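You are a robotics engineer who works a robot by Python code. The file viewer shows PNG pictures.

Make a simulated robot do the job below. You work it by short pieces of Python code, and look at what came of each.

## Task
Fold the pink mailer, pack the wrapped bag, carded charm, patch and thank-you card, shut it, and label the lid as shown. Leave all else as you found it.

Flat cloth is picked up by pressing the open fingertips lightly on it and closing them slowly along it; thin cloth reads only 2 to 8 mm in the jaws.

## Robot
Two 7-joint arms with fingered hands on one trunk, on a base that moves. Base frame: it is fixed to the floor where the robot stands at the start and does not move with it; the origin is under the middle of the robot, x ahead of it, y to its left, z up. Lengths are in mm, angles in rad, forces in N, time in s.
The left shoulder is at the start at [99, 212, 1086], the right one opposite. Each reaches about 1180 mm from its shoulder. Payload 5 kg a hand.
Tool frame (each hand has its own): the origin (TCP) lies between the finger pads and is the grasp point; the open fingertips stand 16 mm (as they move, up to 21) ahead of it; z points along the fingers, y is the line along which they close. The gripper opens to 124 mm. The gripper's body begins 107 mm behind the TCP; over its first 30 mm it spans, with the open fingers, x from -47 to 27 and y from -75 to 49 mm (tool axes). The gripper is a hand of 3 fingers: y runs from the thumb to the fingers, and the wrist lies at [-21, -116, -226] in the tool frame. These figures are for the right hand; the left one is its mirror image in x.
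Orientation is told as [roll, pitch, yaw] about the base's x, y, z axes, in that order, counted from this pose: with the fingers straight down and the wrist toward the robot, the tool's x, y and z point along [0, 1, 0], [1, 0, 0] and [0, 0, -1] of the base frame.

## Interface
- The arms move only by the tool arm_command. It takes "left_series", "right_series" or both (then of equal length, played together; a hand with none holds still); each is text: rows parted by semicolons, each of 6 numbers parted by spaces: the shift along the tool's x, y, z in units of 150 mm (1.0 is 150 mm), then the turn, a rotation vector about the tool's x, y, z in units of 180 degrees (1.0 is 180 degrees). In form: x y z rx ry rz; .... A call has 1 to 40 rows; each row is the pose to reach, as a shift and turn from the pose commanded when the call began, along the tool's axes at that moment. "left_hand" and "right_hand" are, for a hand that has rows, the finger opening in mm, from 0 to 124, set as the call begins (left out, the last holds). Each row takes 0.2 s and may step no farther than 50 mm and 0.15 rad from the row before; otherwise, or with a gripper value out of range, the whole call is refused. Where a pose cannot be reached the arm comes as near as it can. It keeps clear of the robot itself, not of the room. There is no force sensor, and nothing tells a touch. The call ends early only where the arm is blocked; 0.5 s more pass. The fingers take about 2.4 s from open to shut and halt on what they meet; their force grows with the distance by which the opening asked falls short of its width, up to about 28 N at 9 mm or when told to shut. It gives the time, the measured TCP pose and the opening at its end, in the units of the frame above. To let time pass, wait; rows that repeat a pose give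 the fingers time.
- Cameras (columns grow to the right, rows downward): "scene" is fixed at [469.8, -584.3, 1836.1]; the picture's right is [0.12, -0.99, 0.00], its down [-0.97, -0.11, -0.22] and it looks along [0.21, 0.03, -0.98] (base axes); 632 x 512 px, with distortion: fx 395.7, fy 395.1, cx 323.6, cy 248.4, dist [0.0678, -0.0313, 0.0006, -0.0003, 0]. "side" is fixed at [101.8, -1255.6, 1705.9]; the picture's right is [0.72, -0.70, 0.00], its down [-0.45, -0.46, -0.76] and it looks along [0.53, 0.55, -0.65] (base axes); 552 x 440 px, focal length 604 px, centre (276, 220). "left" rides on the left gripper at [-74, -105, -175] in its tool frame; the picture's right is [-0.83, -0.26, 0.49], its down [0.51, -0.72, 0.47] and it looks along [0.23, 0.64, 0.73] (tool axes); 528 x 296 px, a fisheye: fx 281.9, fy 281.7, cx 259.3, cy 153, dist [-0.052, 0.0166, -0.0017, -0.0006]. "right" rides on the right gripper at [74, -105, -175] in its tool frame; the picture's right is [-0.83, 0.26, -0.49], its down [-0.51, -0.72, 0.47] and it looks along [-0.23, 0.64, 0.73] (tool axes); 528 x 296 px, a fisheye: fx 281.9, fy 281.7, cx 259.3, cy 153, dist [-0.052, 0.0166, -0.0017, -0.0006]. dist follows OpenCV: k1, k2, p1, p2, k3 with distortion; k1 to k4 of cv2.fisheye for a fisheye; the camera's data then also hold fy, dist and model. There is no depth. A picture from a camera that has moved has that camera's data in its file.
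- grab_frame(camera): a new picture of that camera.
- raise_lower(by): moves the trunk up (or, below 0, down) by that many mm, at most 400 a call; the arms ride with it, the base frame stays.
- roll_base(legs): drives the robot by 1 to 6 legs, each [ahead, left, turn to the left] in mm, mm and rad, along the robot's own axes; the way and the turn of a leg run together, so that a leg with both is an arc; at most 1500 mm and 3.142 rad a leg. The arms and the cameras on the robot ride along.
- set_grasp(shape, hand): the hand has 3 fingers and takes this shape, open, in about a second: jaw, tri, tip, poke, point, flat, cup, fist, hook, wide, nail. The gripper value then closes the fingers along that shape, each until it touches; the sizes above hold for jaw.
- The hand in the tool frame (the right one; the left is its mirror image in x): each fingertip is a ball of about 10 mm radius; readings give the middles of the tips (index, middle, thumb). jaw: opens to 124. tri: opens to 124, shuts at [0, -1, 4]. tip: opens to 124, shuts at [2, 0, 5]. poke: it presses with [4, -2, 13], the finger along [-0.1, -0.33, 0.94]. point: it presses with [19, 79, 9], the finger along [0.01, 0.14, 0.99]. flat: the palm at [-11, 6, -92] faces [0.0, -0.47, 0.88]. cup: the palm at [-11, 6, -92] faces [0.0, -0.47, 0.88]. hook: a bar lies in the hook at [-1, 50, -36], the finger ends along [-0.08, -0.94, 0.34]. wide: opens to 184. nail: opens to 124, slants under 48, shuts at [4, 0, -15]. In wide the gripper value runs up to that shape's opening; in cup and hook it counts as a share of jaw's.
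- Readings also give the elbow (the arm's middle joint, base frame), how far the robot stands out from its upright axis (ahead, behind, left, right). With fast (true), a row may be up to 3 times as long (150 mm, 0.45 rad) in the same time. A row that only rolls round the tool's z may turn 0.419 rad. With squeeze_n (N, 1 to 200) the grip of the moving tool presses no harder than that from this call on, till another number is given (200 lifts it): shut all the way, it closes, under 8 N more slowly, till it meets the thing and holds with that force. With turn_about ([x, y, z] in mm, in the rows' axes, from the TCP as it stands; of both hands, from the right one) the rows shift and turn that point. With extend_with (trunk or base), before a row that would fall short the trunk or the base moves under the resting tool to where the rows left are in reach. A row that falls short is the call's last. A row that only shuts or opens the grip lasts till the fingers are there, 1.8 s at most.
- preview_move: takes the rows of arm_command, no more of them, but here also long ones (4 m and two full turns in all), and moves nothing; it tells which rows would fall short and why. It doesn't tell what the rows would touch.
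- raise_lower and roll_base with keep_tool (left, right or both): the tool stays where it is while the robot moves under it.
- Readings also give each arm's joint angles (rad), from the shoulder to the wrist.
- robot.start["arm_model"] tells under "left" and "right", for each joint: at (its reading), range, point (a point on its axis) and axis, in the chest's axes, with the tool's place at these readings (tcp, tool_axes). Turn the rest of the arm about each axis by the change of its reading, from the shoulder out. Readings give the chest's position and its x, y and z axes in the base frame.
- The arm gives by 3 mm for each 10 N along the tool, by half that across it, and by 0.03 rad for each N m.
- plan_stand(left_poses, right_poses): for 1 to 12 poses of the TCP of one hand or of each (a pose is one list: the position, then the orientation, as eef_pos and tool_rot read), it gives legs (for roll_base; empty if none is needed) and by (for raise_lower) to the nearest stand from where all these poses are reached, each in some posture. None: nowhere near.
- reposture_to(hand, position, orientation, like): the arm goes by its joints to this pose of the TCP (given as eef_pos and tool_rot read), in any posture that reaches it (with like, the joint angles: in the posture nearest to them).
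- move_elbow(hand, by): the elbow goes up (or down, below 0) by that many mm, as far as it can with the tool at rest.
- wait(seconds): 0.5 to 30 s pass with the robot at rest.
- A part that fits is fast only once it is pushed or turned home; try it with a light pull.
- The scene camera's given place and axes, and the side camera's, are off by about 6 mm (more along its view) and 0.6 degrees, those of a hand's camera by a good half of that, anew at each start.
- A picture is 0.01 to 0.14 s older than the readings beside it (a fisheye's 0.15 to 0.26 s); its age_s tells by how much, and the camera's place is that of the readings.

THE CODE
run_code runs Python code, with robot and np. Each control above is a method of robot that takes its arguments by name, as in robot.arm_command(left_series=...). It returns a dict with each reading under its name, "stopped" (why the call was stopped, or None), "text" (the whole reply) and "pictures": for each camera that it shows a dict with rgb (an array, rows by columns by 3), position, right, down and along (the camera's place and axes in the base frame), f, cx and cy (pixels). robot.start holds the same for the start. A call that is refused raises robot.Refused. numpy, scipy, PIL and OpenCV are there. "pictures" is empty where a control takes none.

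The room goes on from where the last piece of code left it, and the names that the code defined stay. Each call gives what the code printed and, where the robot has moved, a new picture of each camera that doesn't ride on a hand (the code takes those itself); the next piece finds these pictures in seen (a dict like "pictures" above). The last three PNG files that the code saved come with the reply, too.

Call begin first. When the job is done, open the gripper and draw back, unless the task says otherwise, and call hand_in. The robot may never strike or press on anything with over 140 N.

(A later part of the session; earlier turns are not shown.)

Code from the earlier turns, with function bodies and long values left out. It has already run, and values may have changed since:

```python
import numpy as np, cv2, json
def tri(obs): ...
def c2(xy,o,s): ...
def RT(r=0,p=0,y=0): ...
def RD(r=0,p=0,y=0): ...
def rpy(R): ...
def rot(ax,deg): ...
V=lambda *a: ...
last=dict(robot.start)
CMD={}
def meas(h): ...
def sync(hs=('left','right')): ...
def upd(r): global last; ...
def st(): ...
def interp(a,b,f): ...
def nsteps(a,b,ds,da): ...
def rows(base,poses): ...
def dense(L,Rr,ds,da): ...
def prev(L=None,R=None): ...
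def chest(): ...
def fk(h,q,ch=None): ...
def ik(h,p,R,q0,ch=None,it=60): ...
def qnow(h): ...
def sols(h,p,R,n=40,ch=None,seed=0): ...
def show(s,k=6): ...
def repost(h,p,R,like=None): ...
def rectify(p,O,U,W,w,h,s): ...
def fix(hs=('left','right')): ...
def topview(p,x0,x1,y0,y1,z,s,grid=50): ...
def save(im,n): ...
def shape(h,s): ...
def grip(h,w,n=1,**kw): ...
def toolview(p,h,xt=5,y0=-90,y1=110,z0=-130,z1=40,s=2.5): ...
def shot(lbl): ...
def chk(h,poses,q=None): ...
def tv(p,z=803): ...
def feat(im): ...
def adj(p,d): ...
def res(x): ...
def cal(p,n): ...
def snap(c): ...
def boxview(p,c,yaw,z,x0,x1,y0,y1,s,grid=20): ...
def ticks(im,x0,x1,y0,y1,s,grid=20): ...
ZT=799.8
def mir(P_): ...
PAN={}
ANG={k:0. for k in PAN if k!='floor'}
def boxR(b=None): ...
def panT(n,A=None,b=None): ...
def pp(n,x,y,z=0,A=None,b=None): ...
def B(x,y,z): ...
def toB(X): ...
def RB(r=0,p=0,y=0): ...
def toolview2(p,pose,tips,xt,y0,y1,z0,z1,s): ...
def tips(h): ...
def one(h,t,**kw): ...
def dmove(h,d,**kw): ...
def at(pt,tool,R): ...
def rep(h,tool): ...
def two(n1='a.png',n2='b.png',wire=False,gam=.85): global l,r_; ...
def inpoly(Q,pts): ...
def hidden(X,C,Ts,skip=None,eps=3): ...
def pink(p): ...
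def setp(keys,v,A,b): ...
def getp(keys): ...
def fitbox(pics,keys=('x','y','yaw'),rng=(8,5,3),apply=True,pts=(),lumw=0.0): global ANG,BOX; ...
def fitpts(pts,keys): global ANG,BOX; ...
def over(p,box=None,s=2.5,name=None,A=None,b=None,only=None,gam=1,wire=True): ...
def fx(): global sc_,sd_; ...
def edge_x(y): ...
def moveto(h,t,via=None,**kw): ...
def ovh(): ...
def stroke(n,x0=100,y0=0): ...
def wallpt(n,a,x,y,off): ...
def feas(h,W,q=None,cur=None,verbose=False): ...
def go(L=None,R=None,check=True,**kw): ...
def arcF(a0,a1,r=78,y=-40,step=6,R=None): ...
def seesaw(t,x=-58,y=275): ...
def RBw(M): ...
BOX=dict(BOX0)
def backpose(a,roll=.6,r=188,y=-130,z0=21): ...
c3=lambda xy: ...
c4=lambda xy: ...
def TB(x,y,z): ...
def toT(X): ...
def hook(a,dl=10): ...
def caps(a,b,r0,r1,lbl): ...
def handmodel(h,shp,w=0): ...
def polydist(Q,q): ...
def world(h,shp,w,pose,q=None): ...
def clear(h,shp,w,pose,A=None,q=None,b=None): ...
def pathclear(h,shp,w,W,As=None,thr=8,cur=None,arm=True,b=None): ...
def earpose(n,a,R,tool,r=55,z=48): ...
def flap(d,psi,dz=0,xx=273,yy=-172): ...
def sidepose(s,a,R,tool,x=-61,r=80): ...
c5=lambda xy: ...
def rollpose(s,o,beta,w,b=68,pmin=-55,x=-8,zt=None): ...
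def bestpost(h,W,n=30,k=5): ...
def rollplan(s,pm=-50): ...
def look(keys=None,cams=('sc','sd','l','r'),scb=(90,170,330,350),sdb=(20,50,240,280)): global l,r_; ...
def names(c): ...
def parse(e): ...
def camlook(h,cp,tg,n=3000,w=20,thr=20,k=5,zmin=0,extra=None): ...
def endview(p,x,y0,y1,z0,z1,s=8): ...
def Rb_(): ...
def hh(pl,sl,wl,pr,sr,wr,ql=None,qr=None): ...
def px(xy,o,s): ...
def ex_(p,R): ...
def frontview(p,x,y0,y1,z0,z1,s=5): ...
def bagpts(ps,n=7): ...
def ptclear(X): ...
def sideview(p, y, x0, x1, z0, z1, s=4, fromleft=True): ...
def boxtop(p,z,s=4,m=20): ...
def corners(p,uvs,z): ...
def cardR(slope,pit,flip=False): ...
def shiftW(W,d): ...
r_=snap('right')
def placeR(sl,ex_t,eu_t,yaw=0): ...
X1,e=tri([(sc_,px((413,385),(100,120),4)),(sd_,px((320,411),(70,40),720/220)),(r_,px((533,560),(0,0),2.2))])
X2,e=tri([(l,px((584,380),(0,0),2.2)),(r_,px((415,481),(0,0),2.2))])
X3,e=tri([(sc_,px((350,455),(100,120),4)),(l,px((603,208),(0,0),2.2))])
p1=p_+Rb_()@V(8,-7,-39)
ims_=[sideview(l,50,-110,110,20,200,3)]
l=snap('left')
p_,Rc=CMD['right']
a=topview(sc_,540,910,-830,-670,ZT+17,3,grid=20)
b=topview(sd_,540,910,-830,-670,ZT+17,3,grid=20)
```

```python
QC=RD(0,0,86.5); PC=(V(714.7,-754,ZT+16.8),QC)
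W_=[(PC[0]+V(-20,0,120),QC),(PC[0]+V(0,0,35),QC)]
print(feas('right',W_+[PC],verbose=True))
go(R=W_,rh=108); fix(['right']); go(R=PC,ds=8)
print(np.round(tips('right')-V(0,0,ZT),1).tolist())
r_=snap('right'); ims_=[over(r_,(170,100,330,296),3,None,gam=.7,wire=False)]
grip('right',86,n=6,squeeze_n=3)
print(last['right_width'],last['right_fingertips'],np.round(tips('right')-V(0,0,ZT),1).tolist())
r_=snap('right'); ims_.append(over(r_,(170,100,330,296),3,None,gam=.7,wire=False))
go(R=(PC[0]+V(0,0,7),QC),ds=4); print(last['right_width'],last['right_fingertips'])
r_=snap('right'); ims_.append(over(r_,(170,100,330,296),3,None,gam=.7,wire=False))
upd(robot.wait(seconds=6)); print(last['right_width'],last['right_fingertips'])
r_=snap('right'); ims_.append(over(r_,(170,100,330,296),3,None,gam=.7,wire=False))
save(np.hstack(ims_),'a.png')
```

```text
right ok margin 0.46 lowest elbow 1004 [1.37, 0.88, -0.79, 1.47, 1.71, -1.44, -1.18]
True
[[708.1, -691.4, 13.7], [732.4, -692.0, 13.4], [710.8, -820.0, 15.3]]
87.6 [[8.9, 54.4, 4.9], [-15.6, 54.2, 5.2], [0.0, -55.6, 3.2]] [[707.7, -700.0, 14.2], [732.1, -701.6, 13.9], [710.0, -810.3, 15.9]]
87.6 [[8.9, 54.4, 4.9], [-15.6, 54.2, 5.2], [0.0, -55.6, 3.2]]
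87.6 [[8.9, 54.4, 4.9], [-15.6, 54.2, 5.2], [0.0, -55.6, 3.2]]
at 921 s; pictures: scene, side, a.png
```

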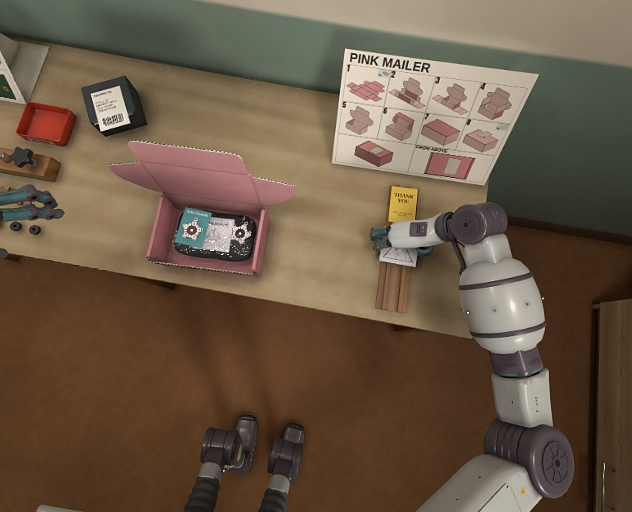

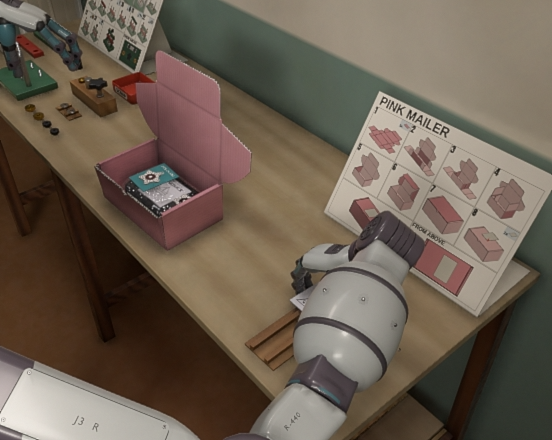

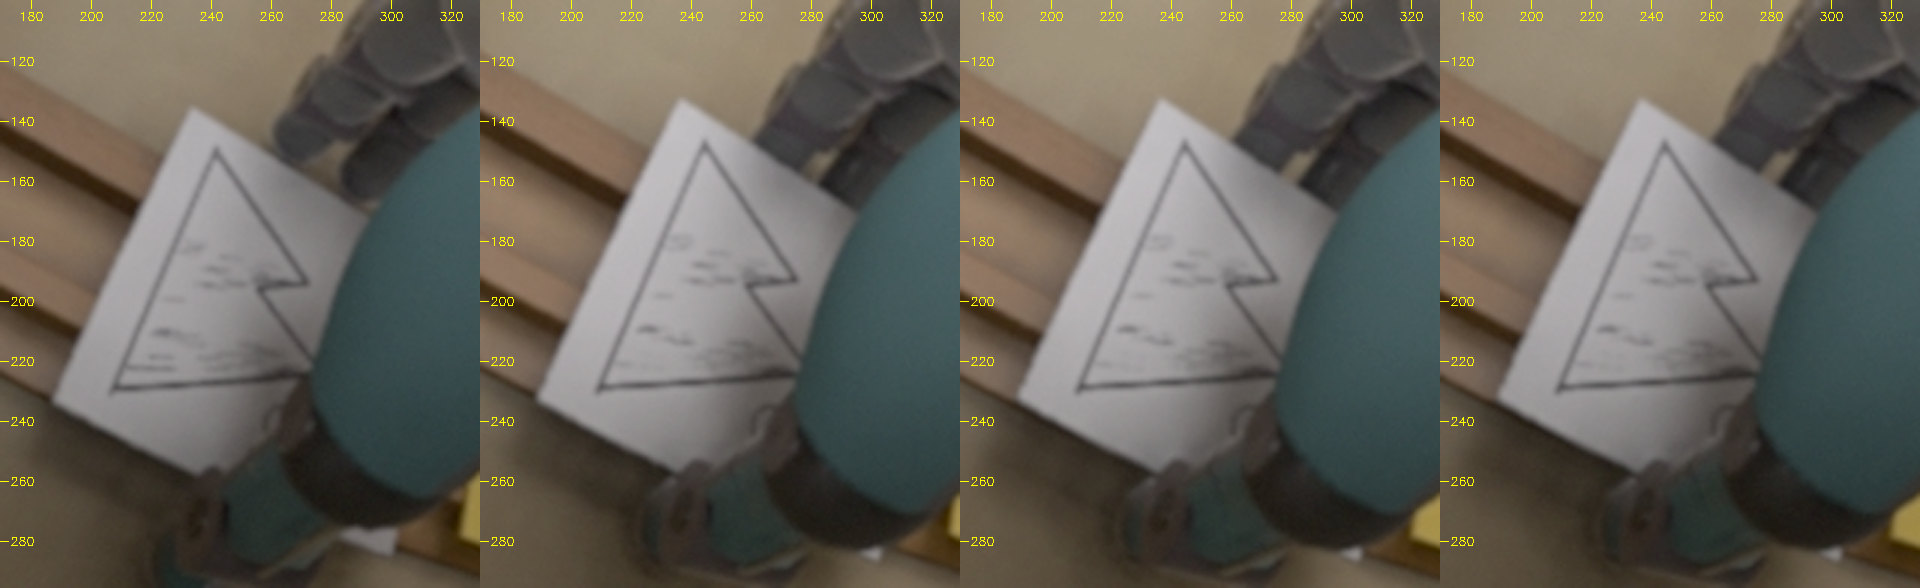

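```python
p_=CMD['right'][0].copy()
go(R=[(p_+V(-60,0,4),QC),(p_+V(-60,12,14),QC),(p_+V(-20,-10,4),QC),(p_+V(-70,3,6),QC)],ds=15)
print(last['right_width'],last['right_fingertips'])
r_=snap('right'); save(np.hstack([ims_[-1],over(r_,(170,100,330,296),3,None,gam=.7,wire=False)]),'a.png')
QD=RB(0,0,87)
Wk=[(V(650,-620,ZT+45),QC),(B(-10,-260,130),QD),(B(0,-150,140),QD),(B(4,-35,140),QD),(B(4,-35,72),QD)]
feas('right',Wk,verbose=True); pathclear('right','jaw',92,Wk,thr=20)
```

```text
87.6 [[8.9, 54.4, 4.9], [-15.6, 54.2, 5.2], [0.0, -55.6, 3.2]]
right ok margin 0.58 lowest elbow 971 [1.54, 0.35, -1.03, 1.67, 1.34, -1.32, -0.46]
right clear: thumb2/iR 13@4, thumb2/rR 13@4, thumbtip/iR 14@4, thumbtip/rR 14@4, indextip/table 16@0, middletip/table 16@0, thumb2/eBR 17@4, thumb2/eFR 17@4, thumbtip/table 17@0, thumbtip/eBR 18@4, thumbtip/eFR 18@4
at 924 s; pictures: scene, side, a.png
```

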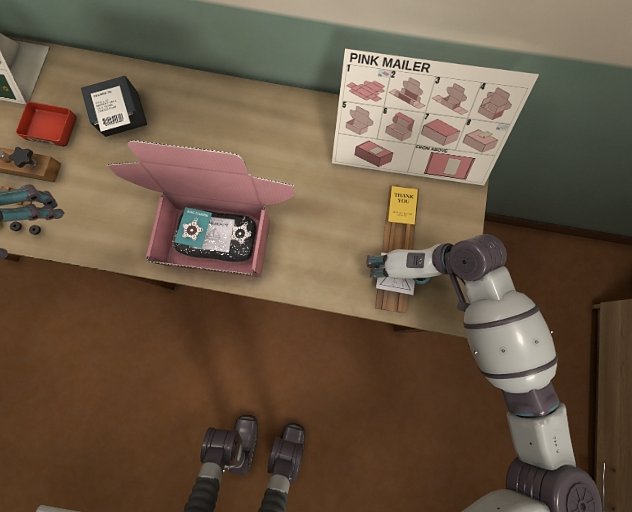

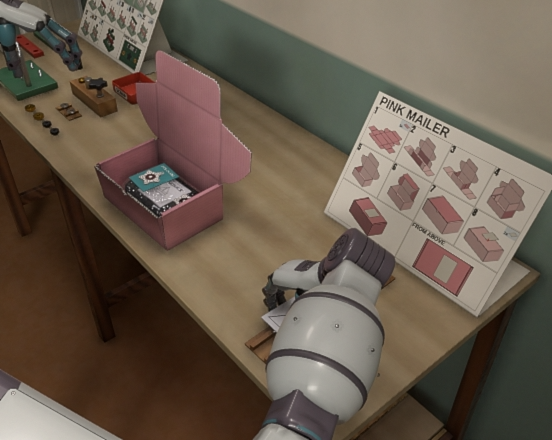

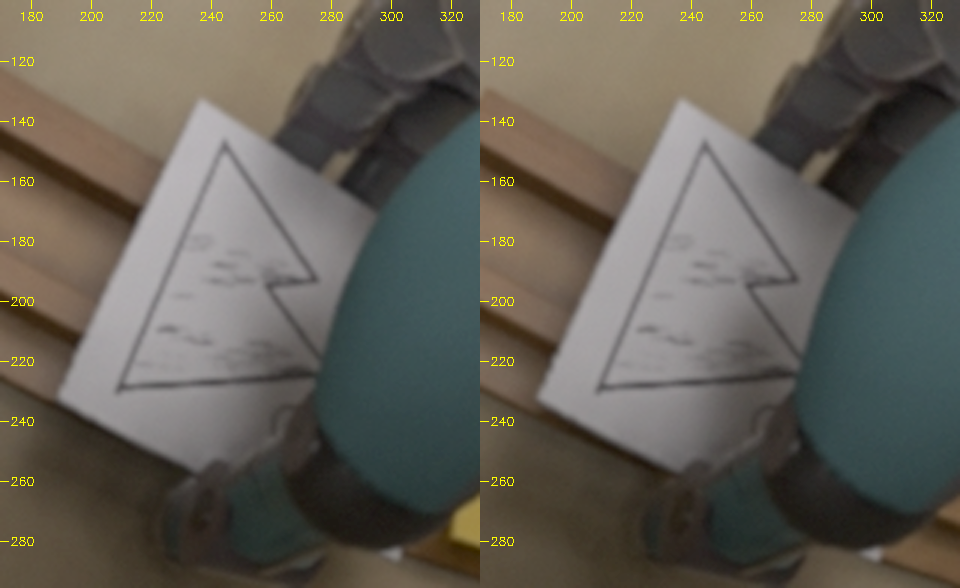

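```python
Wk=[(V(650,-620,ZT+45),QC),(B(-10,-260,130),QD),(B(0,-150,140),QD),(B(5,-36,140),QD)]
go(R=Wk,ds=20); fix(['right']); print(last['right_width'],last['right_fingertips'])
go(R=(B(5,-36,67),QD),ds=10); st(); print(np.round([toB(t) for t in tips('right')],1).tolist())
r_=snap('right'); a=over(r_,None,1.8,None,gam=.7,wire=False)
go(R=CMD['right'],rh=102,hold=3)
go(R=[(B(5,-36,140),QD),(B(-40,-250,170),QD)])
fx(); r_=snap('right'); save(a,'b.png'); save(boxtop(sc_,50,4),'a.png')
```

```text
87.8 [[8.9, 54.4, 4.9], [-15.6, 54.2, 5.2], [0.0, -55.6, 3.2]]
left [ 600.3   -5.8 1089.2] [  0.  -10.1 -45.3] w 107.8 jaw err [-0.7  2.1  1.1] 0.2
right [ 681.1 -312.7  869.3] [-0.3 -0.2 85.9] w 87.3 jaw err [-3.9 -0.2  2.5] 0.4
t 932.4 stopped None
[[-4.8, 18.6, 64.7], [18.7, 16.4, 65.8], [-1.8, -91.7, 66.1]]
at 937 s; pictures: scene, side, b.png, a.png
```

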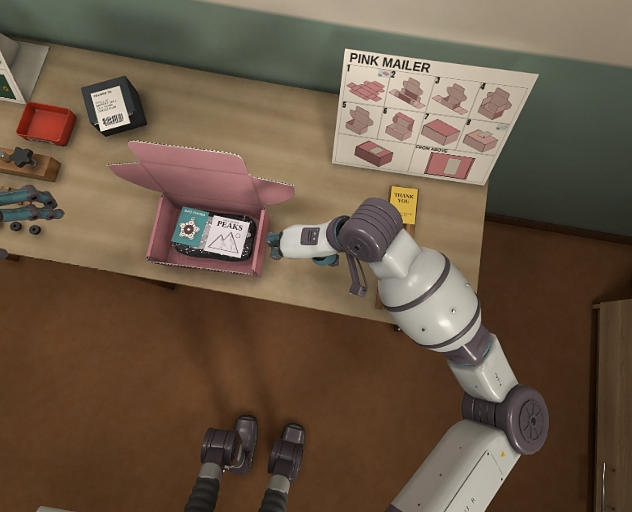

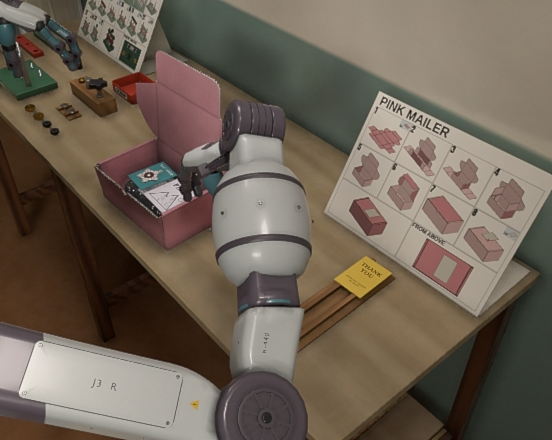

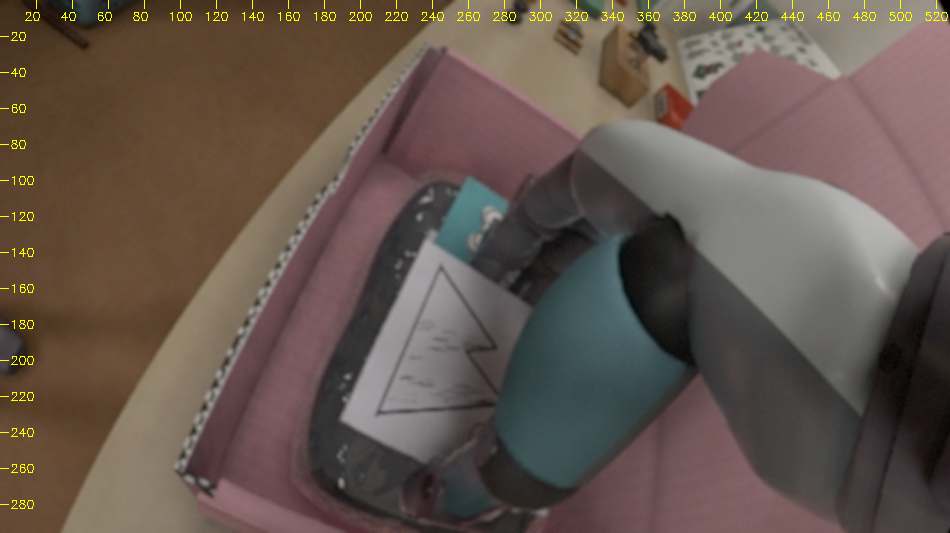

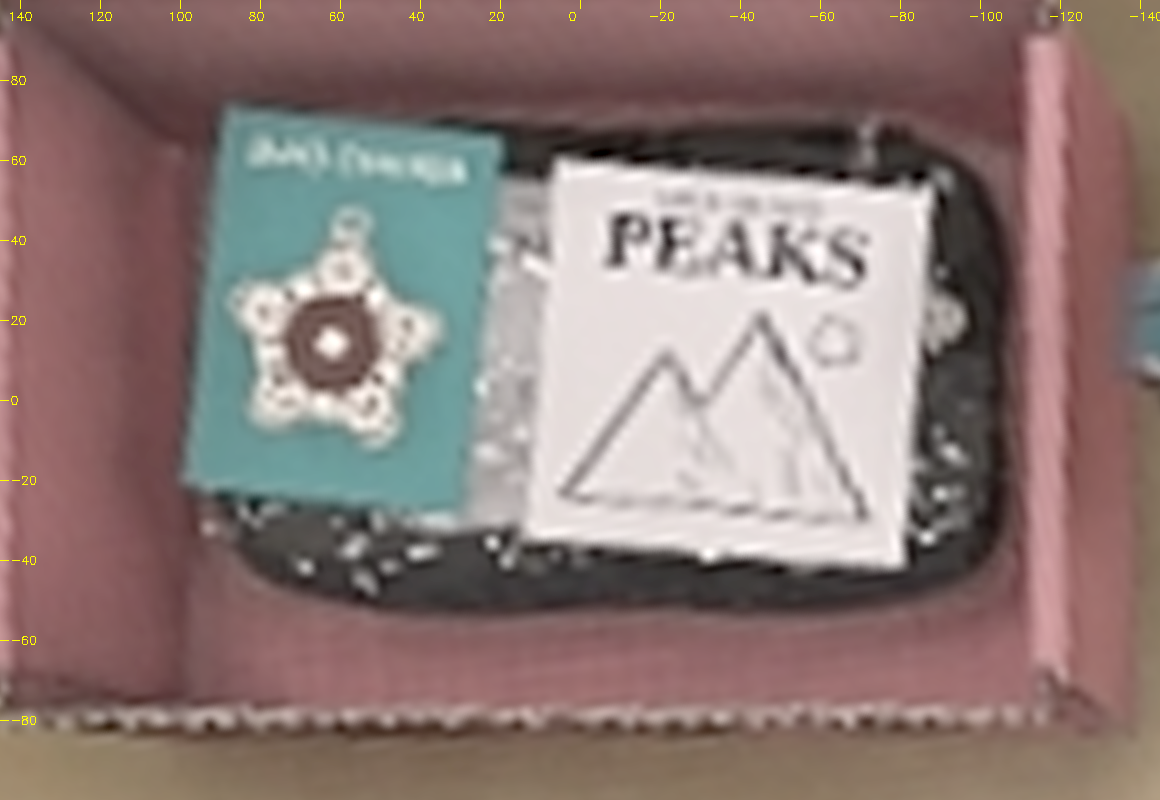

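```python
sync(['right'])
QC=RD(0,0,89); PC=(V(832.5,-757.7,ZT+17.8),QC)
W_=[(V(760,-740,ZT+130),QC),(PC[0]+V(0,0,35),QC)]
print(feas('right',W_+[PC],verbose=True))
go(R=W_,rh=82); fix(['right']); go(R=(PC[0]+V(0,0,8),QC),ds=8); fix(['right']); go(R=PC,ds=4)
print(np.round(tips('right')-V(0,0,ZT),1).tolist()); st()
r_=snap('right'); save(topview(r_,770,900,-820,-690,ZT+17.3,6,grid=10),'a.png')
```

```text
right ok margin 0.39 lowest elbow 1021 [1.58, 0.63, -0.83, 0.98, 1.64, -1.56, -1.41]
True
[[824.7, -708.2, 11.9], [850.0, -707.8, 12.3], [832.4, -810.8, 14.7]]
left [ 601.5   -6.4 1088. ] [  0.  -10.1 -45.3] w 107.8 jaw err [ 0.5  1.5 -0.1] 0.2
right [ 832.9 -759.   817.2] [-0.1  0.2 89. ] w 80.3 jaw err [ 0.4 -1.3 -0.4] 0.2
t 942.9 stopped None
at 943 s; pictures: scene, side, a.png
```

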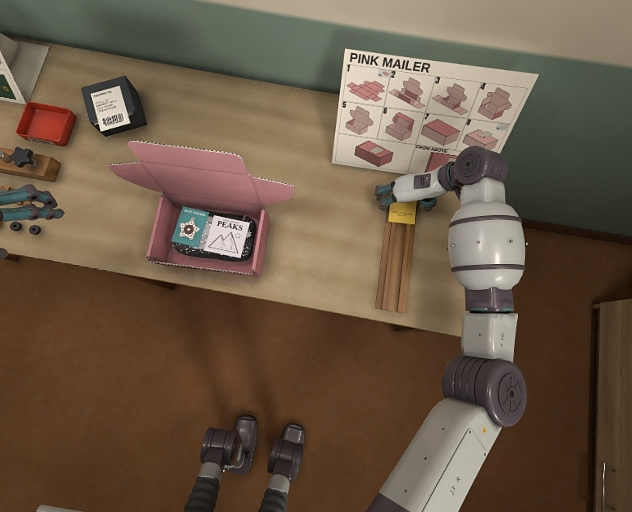

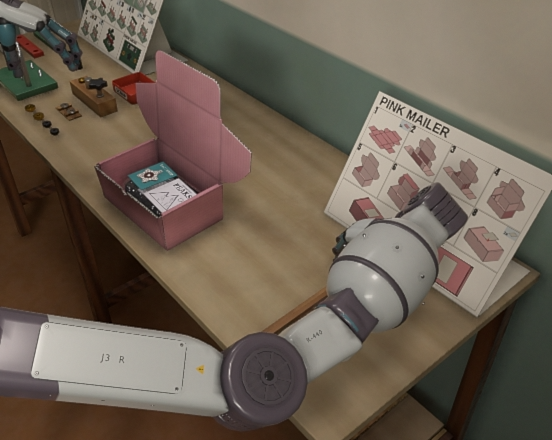

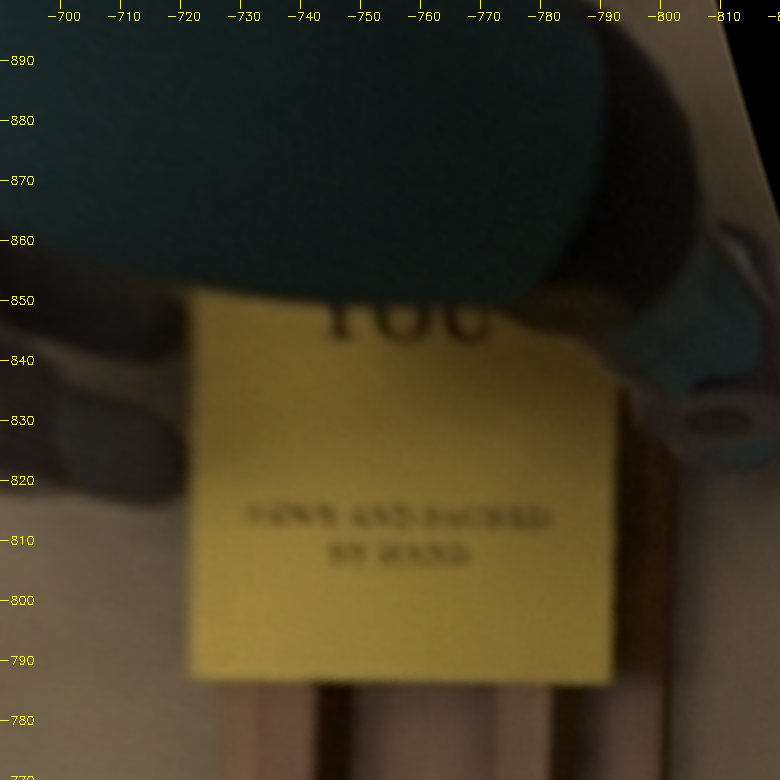

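```python
p_=PC[0]+V(0,2.3,1.2)
go(R=(p_,QC))
r_=snap('right'); ims_=[over(r_,(170,100,330,296),3,None,gam=.7,wire=False)]
grip('right',61,n=7,squeeze_n=2)
print(last['right_width'],last['right_fingertips'],np.round(tips('right')-V(0,0,ZT),1).tolist())
r_=snap('right'); ims_.append(over(r_,(170,100,330,296),3,None,gam=.7,wire=False))
go(R=(p_+V(0,0,8),QC),ds=4); print(last['right_width'],last['right_fingertips'])
r_=snap('right'); ims_.append(over(r_,(170,100,330,296),3,None,gam=.7,wire=False))
go(R=[(p_+V(-70,2,9),QC),(p_+V(-70,8,16),QC),(p_+V(-30,-4,9),QC),(p_+V(-110,3,9),QC)],ds=15); upd(robot.wait(seconds=3)); print(last['right_width'],last['right_fingertips'])
r_=snap('right'); ims_.append(over(r_,(170,100,330,296),3,None,gam=.7,wire=False))
save(np.hstack(ims_),'a.png')
```

```text
66.9 [[8.7, 42.5, 4.9], [-16.0, 43.0, 5.5], [0.0, -45.4, 3.9]] [[825.1, -712.5, 14.5], [849.8, -712.4, 13.9], [832.4, -800.5, 15.7]]
66.8 [[8.7, 42.5, 4.9], [-16.0, 43.0, 5.5], [0.0, -45.4, 3.9]]
66.8 [[8.7, 42.5, 4.9], [-16.0, 43.0, 5.5], [0.0, -45.4, 3.9]]
at 953 s; pictures: scene, side, a.png
```

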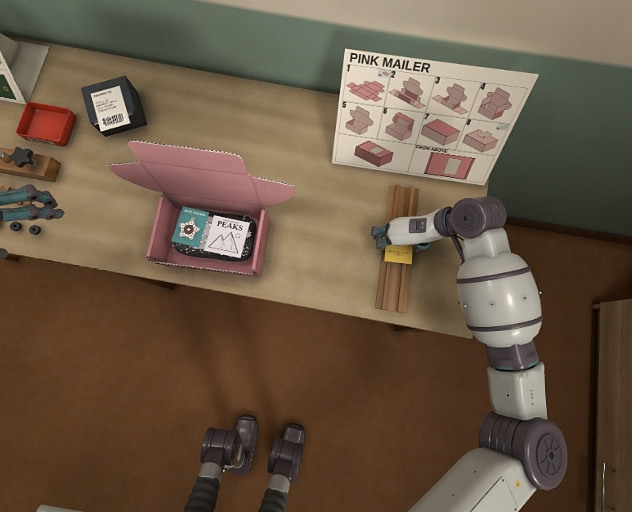

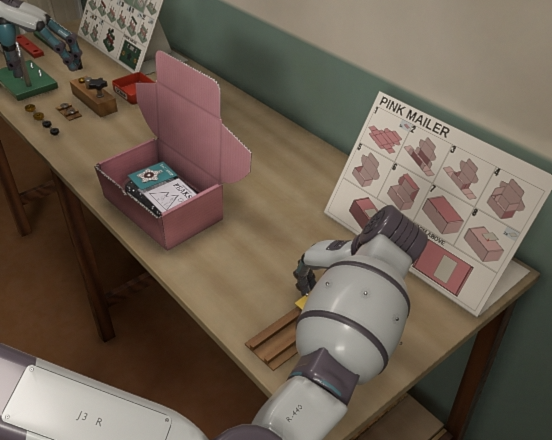

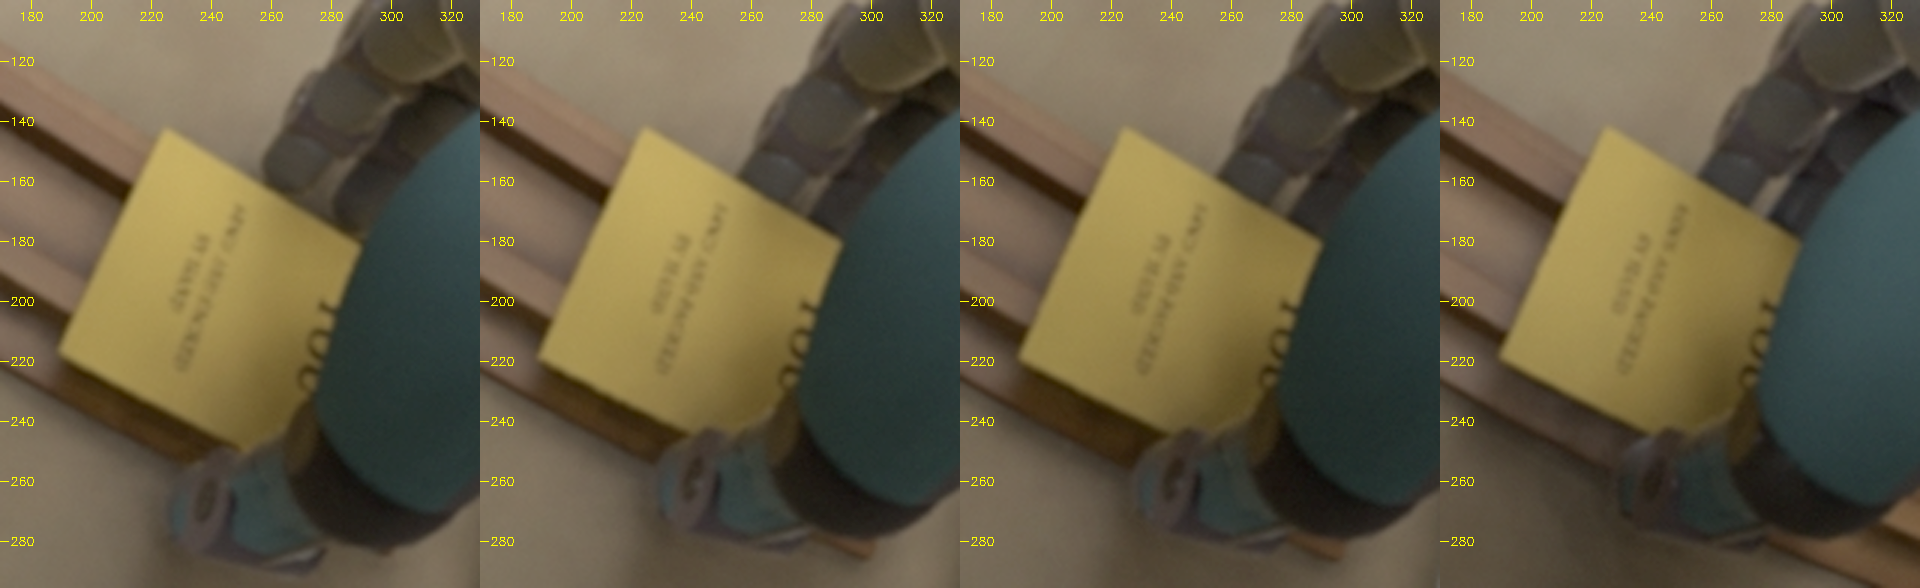

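```python
Wk=[(V(680,-620,ZT+45),QC),(B(-10,-260,130),QD),(B(0,-150,140),QD),(B(7,-15,140),QD)]
pathclear('right','jaw',70,Wk+[(B(7,-15,72),QD)],thr=15)
go(R=Wk,ds=18); fix(['right']); print(last['right_width'],last['right_fingertips'])
go(R=(B(8,-15,72),QD),ds=10); st(); print(np.round([toB(t) for t in tips('right')],1).tolist())
r_=snap('right'); a=over(r_,None,1.8,None,gam=.7,wire=False)
go(R=CMD['right'],rh=78,hold=3)
go(R=[(B(7,-15,140),QD),(B(-60,-300,190),RB(0,0,75))])
fx(); r_=snap('right'); save(a,'b.png'); save(boxtop(sc_,52,4),'a.png')
```

```text
right clear: indextip/table 15@0, middletip/table 15@0
66.8 [[8.7, 42.5, 4.9], [-16.0, 43.0, 5.5], [0.0, -45.4, 3.9]]
left [ 601.2   -6.6 1088.4] [  0.  -10.1 -45.3] w 107.8 jaw err [0.2 1.3 0.3] 0.2
right [ 690.6 -293.   871.5] [-0.2  0.2 86.1] w 66.5 jaw err [ 2.3 -1.4 -0.3] 0.3
t 961.6 stopped None
[[3.8, 26.5, 66.6], [28.5, 25.7, 66.1], [8.0, -61.7, 67.9]]
at 966 s; pictures: scene, side, b.png, a.png
```

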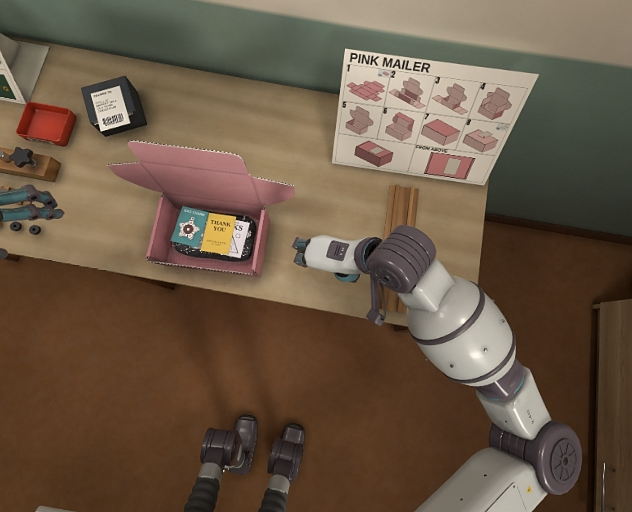

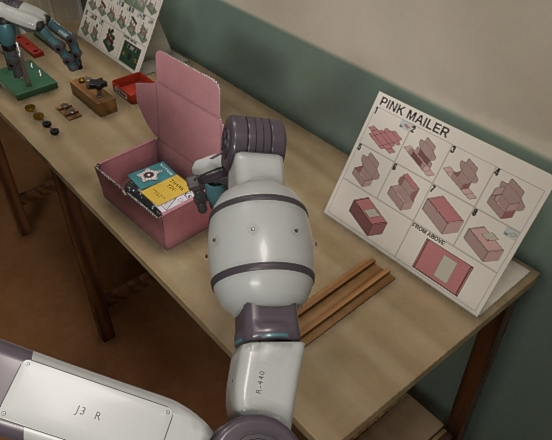

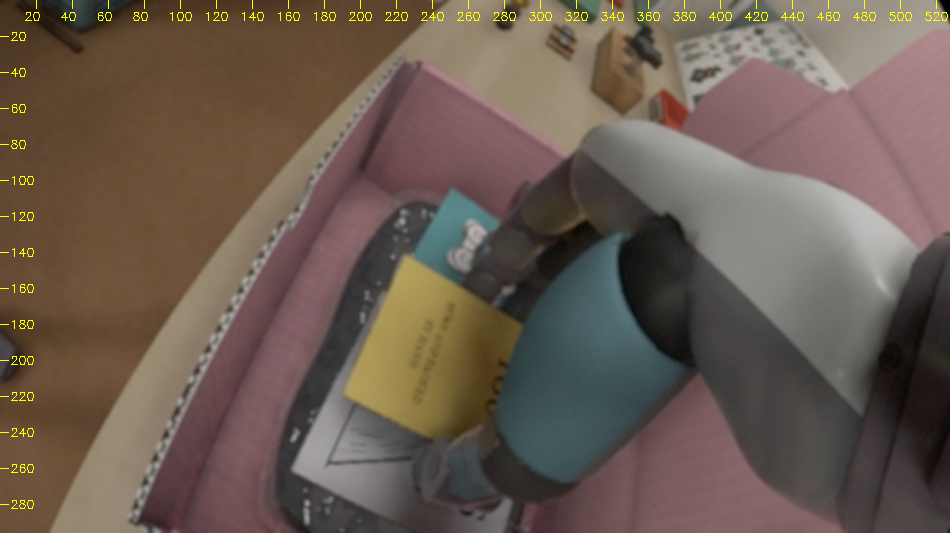

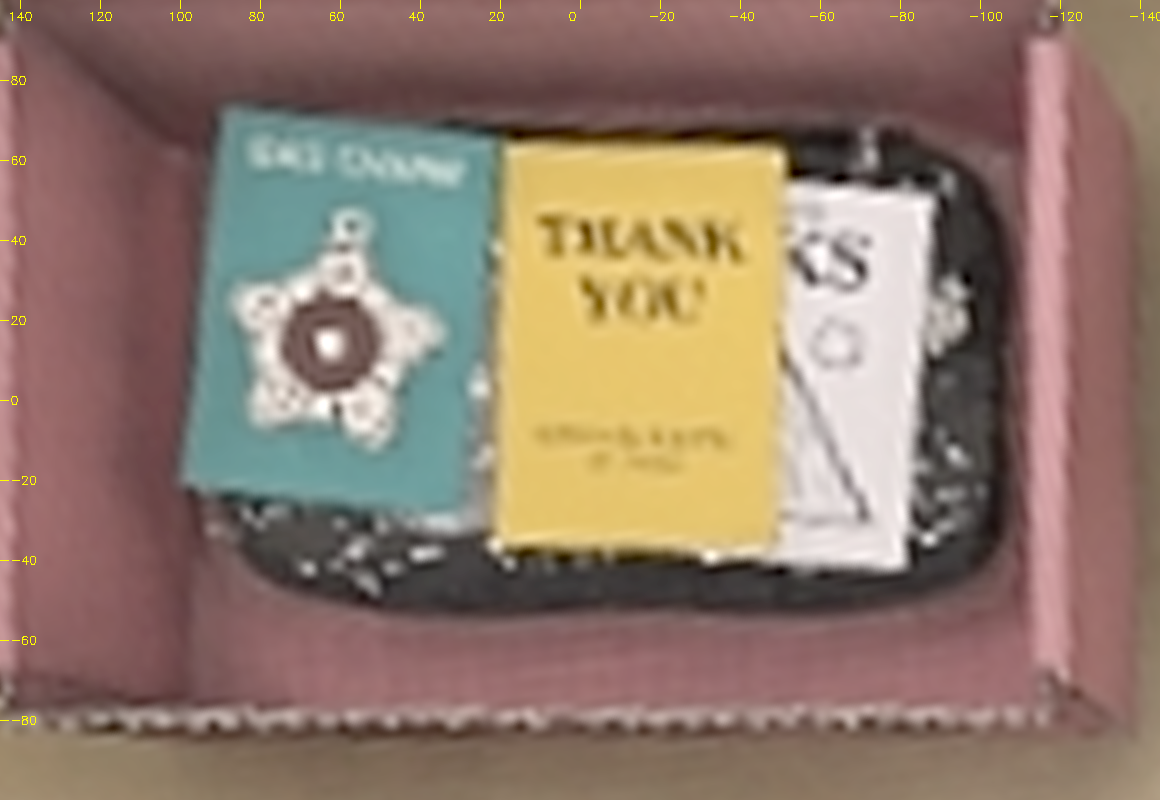

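```python
go(R=(V(470,-640,1080),RB(0,-10,60)),L=(V(480,-20,1100),RB(0,-10,-60)))
upd(robot.roll_base(legs=[[10,160,0.04]])); sync(); st()
print({k:v for k,v in last.items() if 'chest' in k})
fx(); fitbox([sc_,sd_],('x','y','yaw')); fitbox([sc_,sd_],('B','lid','tuck','dL','dR','F'),apply=False)
for k in('B','lid','tuck','dR'): print(k,PAN[k])
print(toB(pp('lid',175,0)),toB(pp('tuck',327,0)),toB(pp('tuck',405,0)))
```

```text
left [ 478.   162.6 1098.9] [ -0.1 -10.1 -58.7] w 107.8 jaw err [0. 0. 0.] 0.0
right [ 492.2 -463.  1076.4] [  0.1 -10.   61.4] w 77.5 jaw err [0. 0. 0.] 0.0
t 970.9 stopped None
{'chest position': [71.8, -242.5, 1208.1], 'chest axes': [[0.864, -0.0117, -0.5033], [0.0132, 0.9999, -0.0007], [0.5033, -0.0061, 0.8641]]}
fit {'x': 680.6, 'y': -278.4, 'yaw': -0.8} n 402 med 0.7
fit {'B': 84.6, 'lid': -0.1, 'tuck': 2.3, 'dL': 0.6, 'dR': -3.0, 'F': 87.1} n 400 med 0.5
B ('floor', (77.5, 0), (0, -1), [(77.5, -122.5), (77.5, 122.5), (174.5, 122.5), (174.5, -122.5)])
lid ('B', (174.5, 0), (0, -1), [(174.5, -116.5), (174.5, 116.5), (326, 116.5), (326, -116.5)])
tuck ('lid', (326, 0), (0, -1), [(326, -112), (326, 112), (388, 112), (400, 107), (405, 95), (405, -95), (400, -107), (388, -112)])
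dR ('lid', (0, -116.5), (-1, 0), [(177, -116.5), (180, -134), (190, -155), (208, -176), (225, -192), (243, -205), (288, -205), (318, -116.5)])
[85.7  0.  98.4] [102.6   0.  249.4] [107.9   0.  327.2]
at 971 s; pictures: scene, side
```

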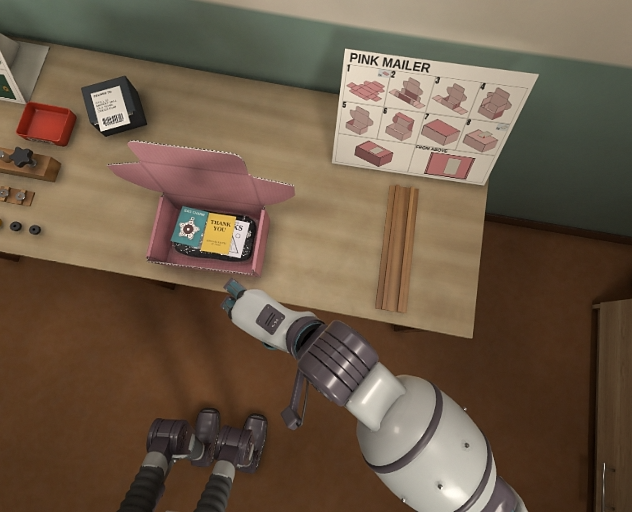

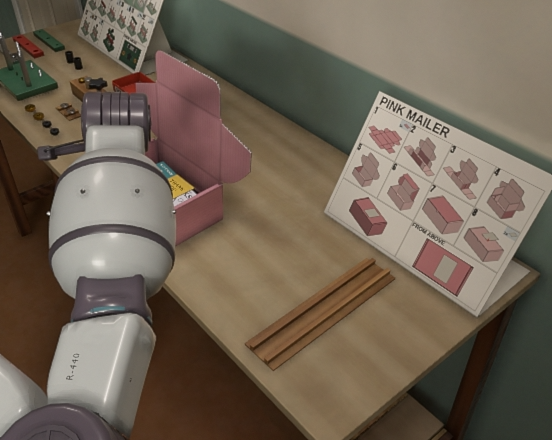

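```python
from scipy.optimize import brentq
ANG.update(B=84.6,lid=-0.3,tuck=2.3,dL=0.3,dR=-3,F=87)
def dflap(s,a,w=30,lx=15,ly=0,yaw=None,r=73,xf=273,gap=0):
    sg=1 if s=='L' else -1; A=dict(ANG); A['d'+s]=a; n='d'+s
    P_=pp(n,xf,sg*(116.5+r),-11-gap,A); Rn,tn=panT(n,A,None); t=10+w/2
    th=V(0,-t,4); md=V(16*sg,t,5)
    Rf_=lambda y: rot('z',BOX['yaw'])@rot('y',-lx)@rot('x',-sg*ly)@RD(0,0,-sg*y)
    if yaw is None:
        yaw=brentq(lambda y:((P_+Rf_(y)@(md-th)-tn)@Rn[:,2])-11-gap,180-a-110,180-a-16)
    return at(P_,th,Rf_(yaw)),yaw,A
for a in(0,30,60,75,90,112):
    row=[]
    for lx in(0,15,30):
      for ly in(0,15):
        ps,y,A=dflap('R',a,lx=lx,ly=ly); c=clear('right','jaw',30,ps,A,None,None)
        o1=min((v,str(k[0])+'/'+k[1]) for k,v in c.items() if k[1]!='dR'); o2=min((v,str(k[0])) for k,v in c.items() if k[1]=='dR' and k[0] not in('thumbtip','middletip'))
        row.append('%d,%d y%.0f %s %.0f %s %.0f'%(lx,ly,y,o1[1],o1[0],o2[1],o2[0]))
    print(a,' | '.join(row))
print(toB(dflap('R',0,lx=0,ly=15)[0][0]-226*dflap('R',0,lx=0,ly=15)[0][1][:,2]))
```

```text
0 0,0 y133 middle2/lid 14 thumb2 4 | 0,15 y131 middletip/lid 17 thumb2 4 | 15,0 y135 middletip/lid 17 thumb2 -1 | 15,15 y129 middletip/lid 17 thumb2 -1 | 30,0 y140 middletip/lid 20 thumb2 -6 | 30,15 y129 middletip/lid 17 thumb2 -6
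30 0,0 y103 middle2/lid 15 thumb2 4 | 0,15 y102 middle2/lid 17 middle2 5 | 15,0 y103 middletip/lid 17 thumb2 -0 | 15,15 y98 middletip/lid 19 thumb2 2 | 30,0 y102 middletip/lid 17 thumb2 -4 | 30,15 y94 middletip/lid 20 thumb2 -1
60 0,0 y72 middle1/lid 12 thumb2 5 | 0,15 y73 middle1/tuck 14 middle2 4 | 15,0 y72 middletip/lid 18 thumb2 2 | 15,15 y70 middletip/lid 21 middle2 5 | 30,0 y69 middletip/lid 20 thumb2 0 | 30,15 y67 middletip/lid 25 thumb2 5
75 0,0 y57 middle1/lid 5 thumb2 5 | 0,15 y58 middle1/tuck 7 middle2 3 | 15,0 y57 middle2/lid 17 thumb2 4 | 15,15 y57 middle2/lid 20 middle2 4 | 30,0 y55 middletip/lid 22 thumb2 3 | 30,15 y55 middletip/lid 27 thumb2 8
90 0,0 y43 middle1/lid -2 thumb2 6 | 0,15 y43 middle1/tuck -1 middle2 2 | 15,0 y43 middle1/tuck 12 thumb2 6 | 15,15 y43 middle1/tuck 15 middle2 3 | 30,0 y43 middletip/lid 23 thumb2 6 | 30,15 y43 middletip/lid 26 middle2 10
112 0,0 y21 middle1/lid -12 middle2 6 | 0,15 y20 middle1/lid -12 middle2 2 | 15,0 y22 middle1/tuck 1 middle2 4 | 15,15 y22 middle1/tuck 2 middle2 1 | 30,0 y25 middle2/lid 17 middle2 8 | 30,15 y25 middle2/lid 19 middle2 7
[  90.9 -230.9  421.7]
at 971 s; pictures: none, as the robot has not moved
```

```python
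def dseq(s,angs): return [dflap(s,a,lx=np.interp(a,[0,60,112],[6,14,28]),ly=10) for a in angs]
angs=[0,10,20,30,40,50,60,70,80,90,100,106,112]
SR=dseq('R',[-3]+angs[1:]); SL=dseq('L',angs)
e0R=dflap('R',-3,lx=6,ly=10,gap=4)[0]; e0L=dflap('L',0,lx=6,ly=10,gap=4)[0]
WR=[(e0R[0]+V(0,-8,70),e0R[1]),e0R]+[x_[0] for x_ in SR]; WL=[(e0L[0]+V(0,8,70),e0L[1]),e0L]+[x_[0] for x_ in SL]
print([round(x_[1]) for x_ in SR], np.degrees(rpy(e0R[1])))
oR=bestpost('right',WR,k=4); oL=bestpost('left',WL,k=4)
print([ (round(d[0]),d[1],d[2]) for d in [hh(a[0],'jaw',30,b[0],'jaw',30) for a,b in zip(SL,SR)][-5:]])
print(feas('right',[(V(600,-560,1130),RB(0,0,100))]+WR,verbose=True),feas('left',[(V(600,0,1130),RB(0,0,-100))]+WL,verbose=True))
```

```text
[134, 121, 111, 100, 90, 80, 71, 61, 52, 43, 34, 29, 24] [-11.6  -0.8 144.6]
0.24 1199 [2.23, 0.72, -1.59, 1.28, 2.34, -1.74, -1.95] [2.12, 1.09, -1.69, 2.28, 0.43, -0.8, 1.22]
0.00 779 [1.99, 0.69, -1.18, 1.28, -1.03, 1.89, 1.31] [0.95, 0.13, -0.04, 2.28, -2.68, 1.52, 3.0]
0.00 779 [2.13, 0.72, -1.42, 1.28, -0.9, 1.8, 1.25] [0.95, 0.13, -0.04, 2.28, -2.68, 1.52, 3.0]
0.00 1294 [-0.68, 2.46, 1.14, 1.28, -0.57, 1.61, 1.04] [-0.16, 2.57, 0.33, 2.28, -0.2, -0.69, 2.43]
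0.24 1180 [2.18, 0.68, -1.51, 1.32, 2.31, -1.68, -1.82] [2.05, 0.96, -1.61, 2.27, 0.41, -0.92, 1.24]
0.22 1101 [2.03, 0.65, -1.24, 1.32, 2.16, -1.78, -1.73] [1.75, 0.94, -1.27, 2.27, 0.46, -1.0, 1.03]
0.10 1006 [1.88, 0.59, -0.97, 1.32, 2.0, -1.91, -1.66] [1.44, 0.84, -0.9, 2.27, 0.49, -1.11, 0.79]
0.00 777 [2.11, 0.67, -1.38, 1.32, -0.91, 1.73, 1.37] [0.95, 0.02, -0.12, 2.27, -2.81, 1.53, 3.0]
[(156, 'index1', 'index1'), (143, 'index1', 'index1'), (130, 'index1', 'index1'), (123, 'index1', 'index1'), (117, 'index1', 'index1')]
right ok margin 0.00 lowest elbow 1009 [1.34, 0.94, -0.78, 2.28, 0.57, -1.03, 0.71]
left ok margin 0.19 lowest elbow 1068 [1.63, 0.91, -1.13, 2.27, 0.47, -1.04, 0.95]
True True
at 971 s; pictures: none, as the robot has not moved
```

```python
r=upd(robot.raise_lower(by=80)); print(r['stopped'],last['chest position']); sync(); st()
oR=bestpost('right',WR,k=2); oL=bestpost('left',WL,k=2)
AR=[(V(600,-580,1150),RB(0,0,100)),WR[0]]; AL=[(V(600,20,1150),RB(0,0,-100)),WL[0]]
print(feas('right',AR+WR[1:],verbose=True),feas('left',AL+WL[1:],verbose=True))
pathclear('right','jaw',30,AR+WR[1:2],thr=20); pathclear('left','jaw',30,AL+WL[1:2],thr=20)
```

```text
None [51.5, -241.5, 1288.3]
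left [ 479.2  163.3 1176.6] [ -0.2 -10.  -58.7] w 107.8 jaw err [0. 0. 0.] 0.0
right [ 492.8 -462.4 1155.7] [ 0.4 -9.8 61.2] w 77.5 jaw err [0. 0. 0.] 0.0
t 972.4 stopped None
0.32 1217 [2.05, 0.69, -1.68, 1.23, 2.32, -1.66, -2.06] [1.74, 1.05, -1.59, 2.19, 0.26, -0.75, 1.23]
0.01 1370 [-0.81, 2.54, 0.92, 1.23, -0.47, 1.5, 0.87] [-0.64, 2.34, 0.62, 2.19, -0.13, -0.72, 2.04]
0.14 1013 [1.67, 0.57, -0.99, 1.27, 1.92, -1.86, -1.77] [1.09, 0.76, -0.81, 2.19, 0.37, -1.01, 0.68]
0.07 956 [1.6, 0.53, -0.84, 1.27, 1.82, -1.94, -1.74] [0.95, 0.64, -0.62, 2.19, 0.38, -1.08, 0.49]
right ok margin 0.00 lowest elbow 976 [0.9, 0.75, -0.55, 2.19, 0.49, -1.0, 0.46]
left ok margin 0.13 lowest elbow 998 [1.05, 0.73, -0.76, 2.19, 0.37, -1.03, 0.63]
True True
right clear: thumbtip/dR 3@2, middletip/dR 4@2, thumb2/dR 7@2, middle2/dR 14@2, indextip/dR 18@2
left clear: thumbtip/dL 3@2, middletip/dL 4@2, thumb2/dL 8@2, middle2/dL 14@2, indextip/dL 18@2
at 972 s; pictures: scene, side
```

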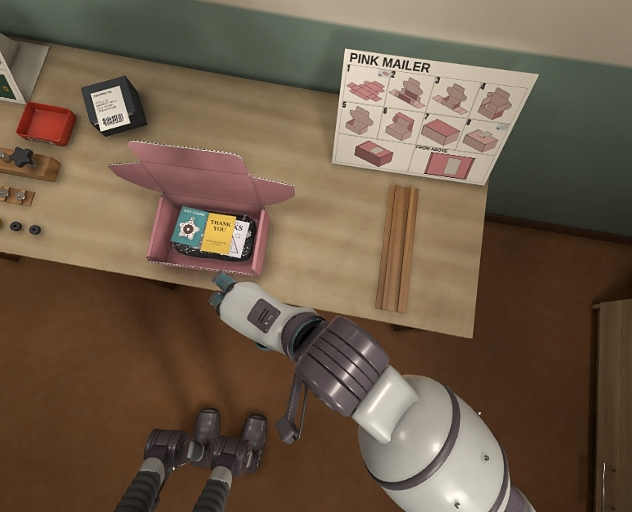

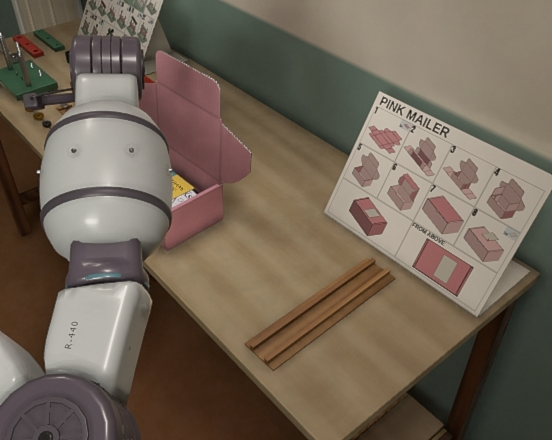

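```python
import inspect
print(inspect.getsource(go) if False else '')
st()
look(['dL','dR'])
print(ANG,BOX)
for W in (AR,WR,AL,WL):
    print(len(W))
    for p in W: print(np.round(p[0],1), np.round(np.degrees(rpy(p[1])),1))
```

```text
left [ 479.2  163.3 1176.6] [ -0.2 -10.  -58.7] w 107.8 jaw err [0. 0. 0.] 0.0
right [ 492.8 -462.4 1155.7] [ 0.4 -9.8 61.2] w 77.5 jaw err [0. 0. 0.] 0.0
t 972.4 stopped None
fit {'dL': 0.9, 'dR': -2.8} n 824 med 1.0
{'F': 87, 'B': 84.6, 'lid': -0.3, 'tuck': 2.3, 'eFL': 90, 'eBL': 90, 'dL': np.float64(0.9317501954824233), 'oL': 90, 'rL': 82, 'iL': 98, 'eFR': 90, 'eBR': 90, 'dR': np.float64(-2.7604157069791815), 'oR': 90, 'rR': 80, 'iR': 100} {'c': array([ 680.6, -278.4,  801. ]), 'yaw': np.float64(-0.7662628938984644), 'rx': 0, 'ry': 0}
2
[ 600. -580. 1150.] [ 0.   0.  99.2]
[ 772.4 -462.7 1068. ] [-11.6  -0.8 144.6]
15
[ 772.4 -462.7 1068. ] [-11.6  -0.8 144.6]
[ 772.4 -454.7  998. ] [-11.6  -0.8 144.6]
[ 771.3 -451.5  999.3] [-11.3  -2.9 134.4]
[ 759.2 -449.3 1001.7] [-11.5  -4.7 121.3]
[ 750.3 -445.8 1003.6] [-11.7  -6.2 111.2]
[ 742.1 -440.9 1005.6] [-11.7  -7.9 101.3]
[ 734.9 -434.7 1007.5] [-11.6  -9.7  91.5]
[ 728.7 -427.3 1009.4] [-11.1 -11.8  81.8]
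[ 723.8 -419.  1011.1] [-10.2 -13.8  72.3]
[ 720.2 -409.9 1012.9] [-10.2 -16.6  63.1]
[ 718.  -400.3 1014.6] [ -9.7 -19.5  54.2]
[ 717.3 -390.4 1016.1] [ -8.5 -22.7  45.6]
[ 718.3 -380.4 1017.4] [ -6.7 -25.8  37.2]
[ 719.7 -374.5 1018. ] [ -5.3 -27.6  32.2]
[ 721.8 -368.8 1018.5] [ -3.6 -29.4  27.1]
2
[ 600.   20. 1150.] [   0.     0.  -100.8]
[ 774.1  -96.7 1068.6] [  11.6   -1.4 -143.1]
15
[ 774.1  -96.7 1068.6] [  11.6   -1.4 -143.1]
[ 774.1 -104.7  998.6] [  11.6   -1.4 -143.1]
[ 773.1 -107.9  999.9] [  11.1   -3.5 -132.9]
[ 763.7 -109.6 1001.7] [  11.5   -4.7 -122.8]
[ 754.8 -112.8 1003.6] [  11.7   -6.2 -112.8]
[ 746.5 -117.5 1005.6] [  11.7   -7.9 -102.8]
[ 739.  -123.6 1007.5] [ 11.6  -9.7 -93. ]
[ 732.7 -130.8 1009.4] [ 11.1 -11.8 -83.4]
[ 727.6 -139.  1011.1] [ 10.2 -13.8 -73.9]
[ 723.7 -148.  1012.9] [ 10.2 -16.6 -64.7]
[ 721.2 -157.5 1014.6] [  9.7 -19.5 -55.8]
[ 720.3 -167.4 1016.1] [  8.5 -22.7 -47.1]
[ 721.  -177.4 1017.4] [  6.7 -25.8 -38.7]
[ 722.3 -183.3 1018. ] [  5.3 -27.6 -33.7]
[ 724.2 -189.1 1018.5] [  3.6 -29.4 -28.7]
at 972 s; pictures: a.png, b.png, c.png
```

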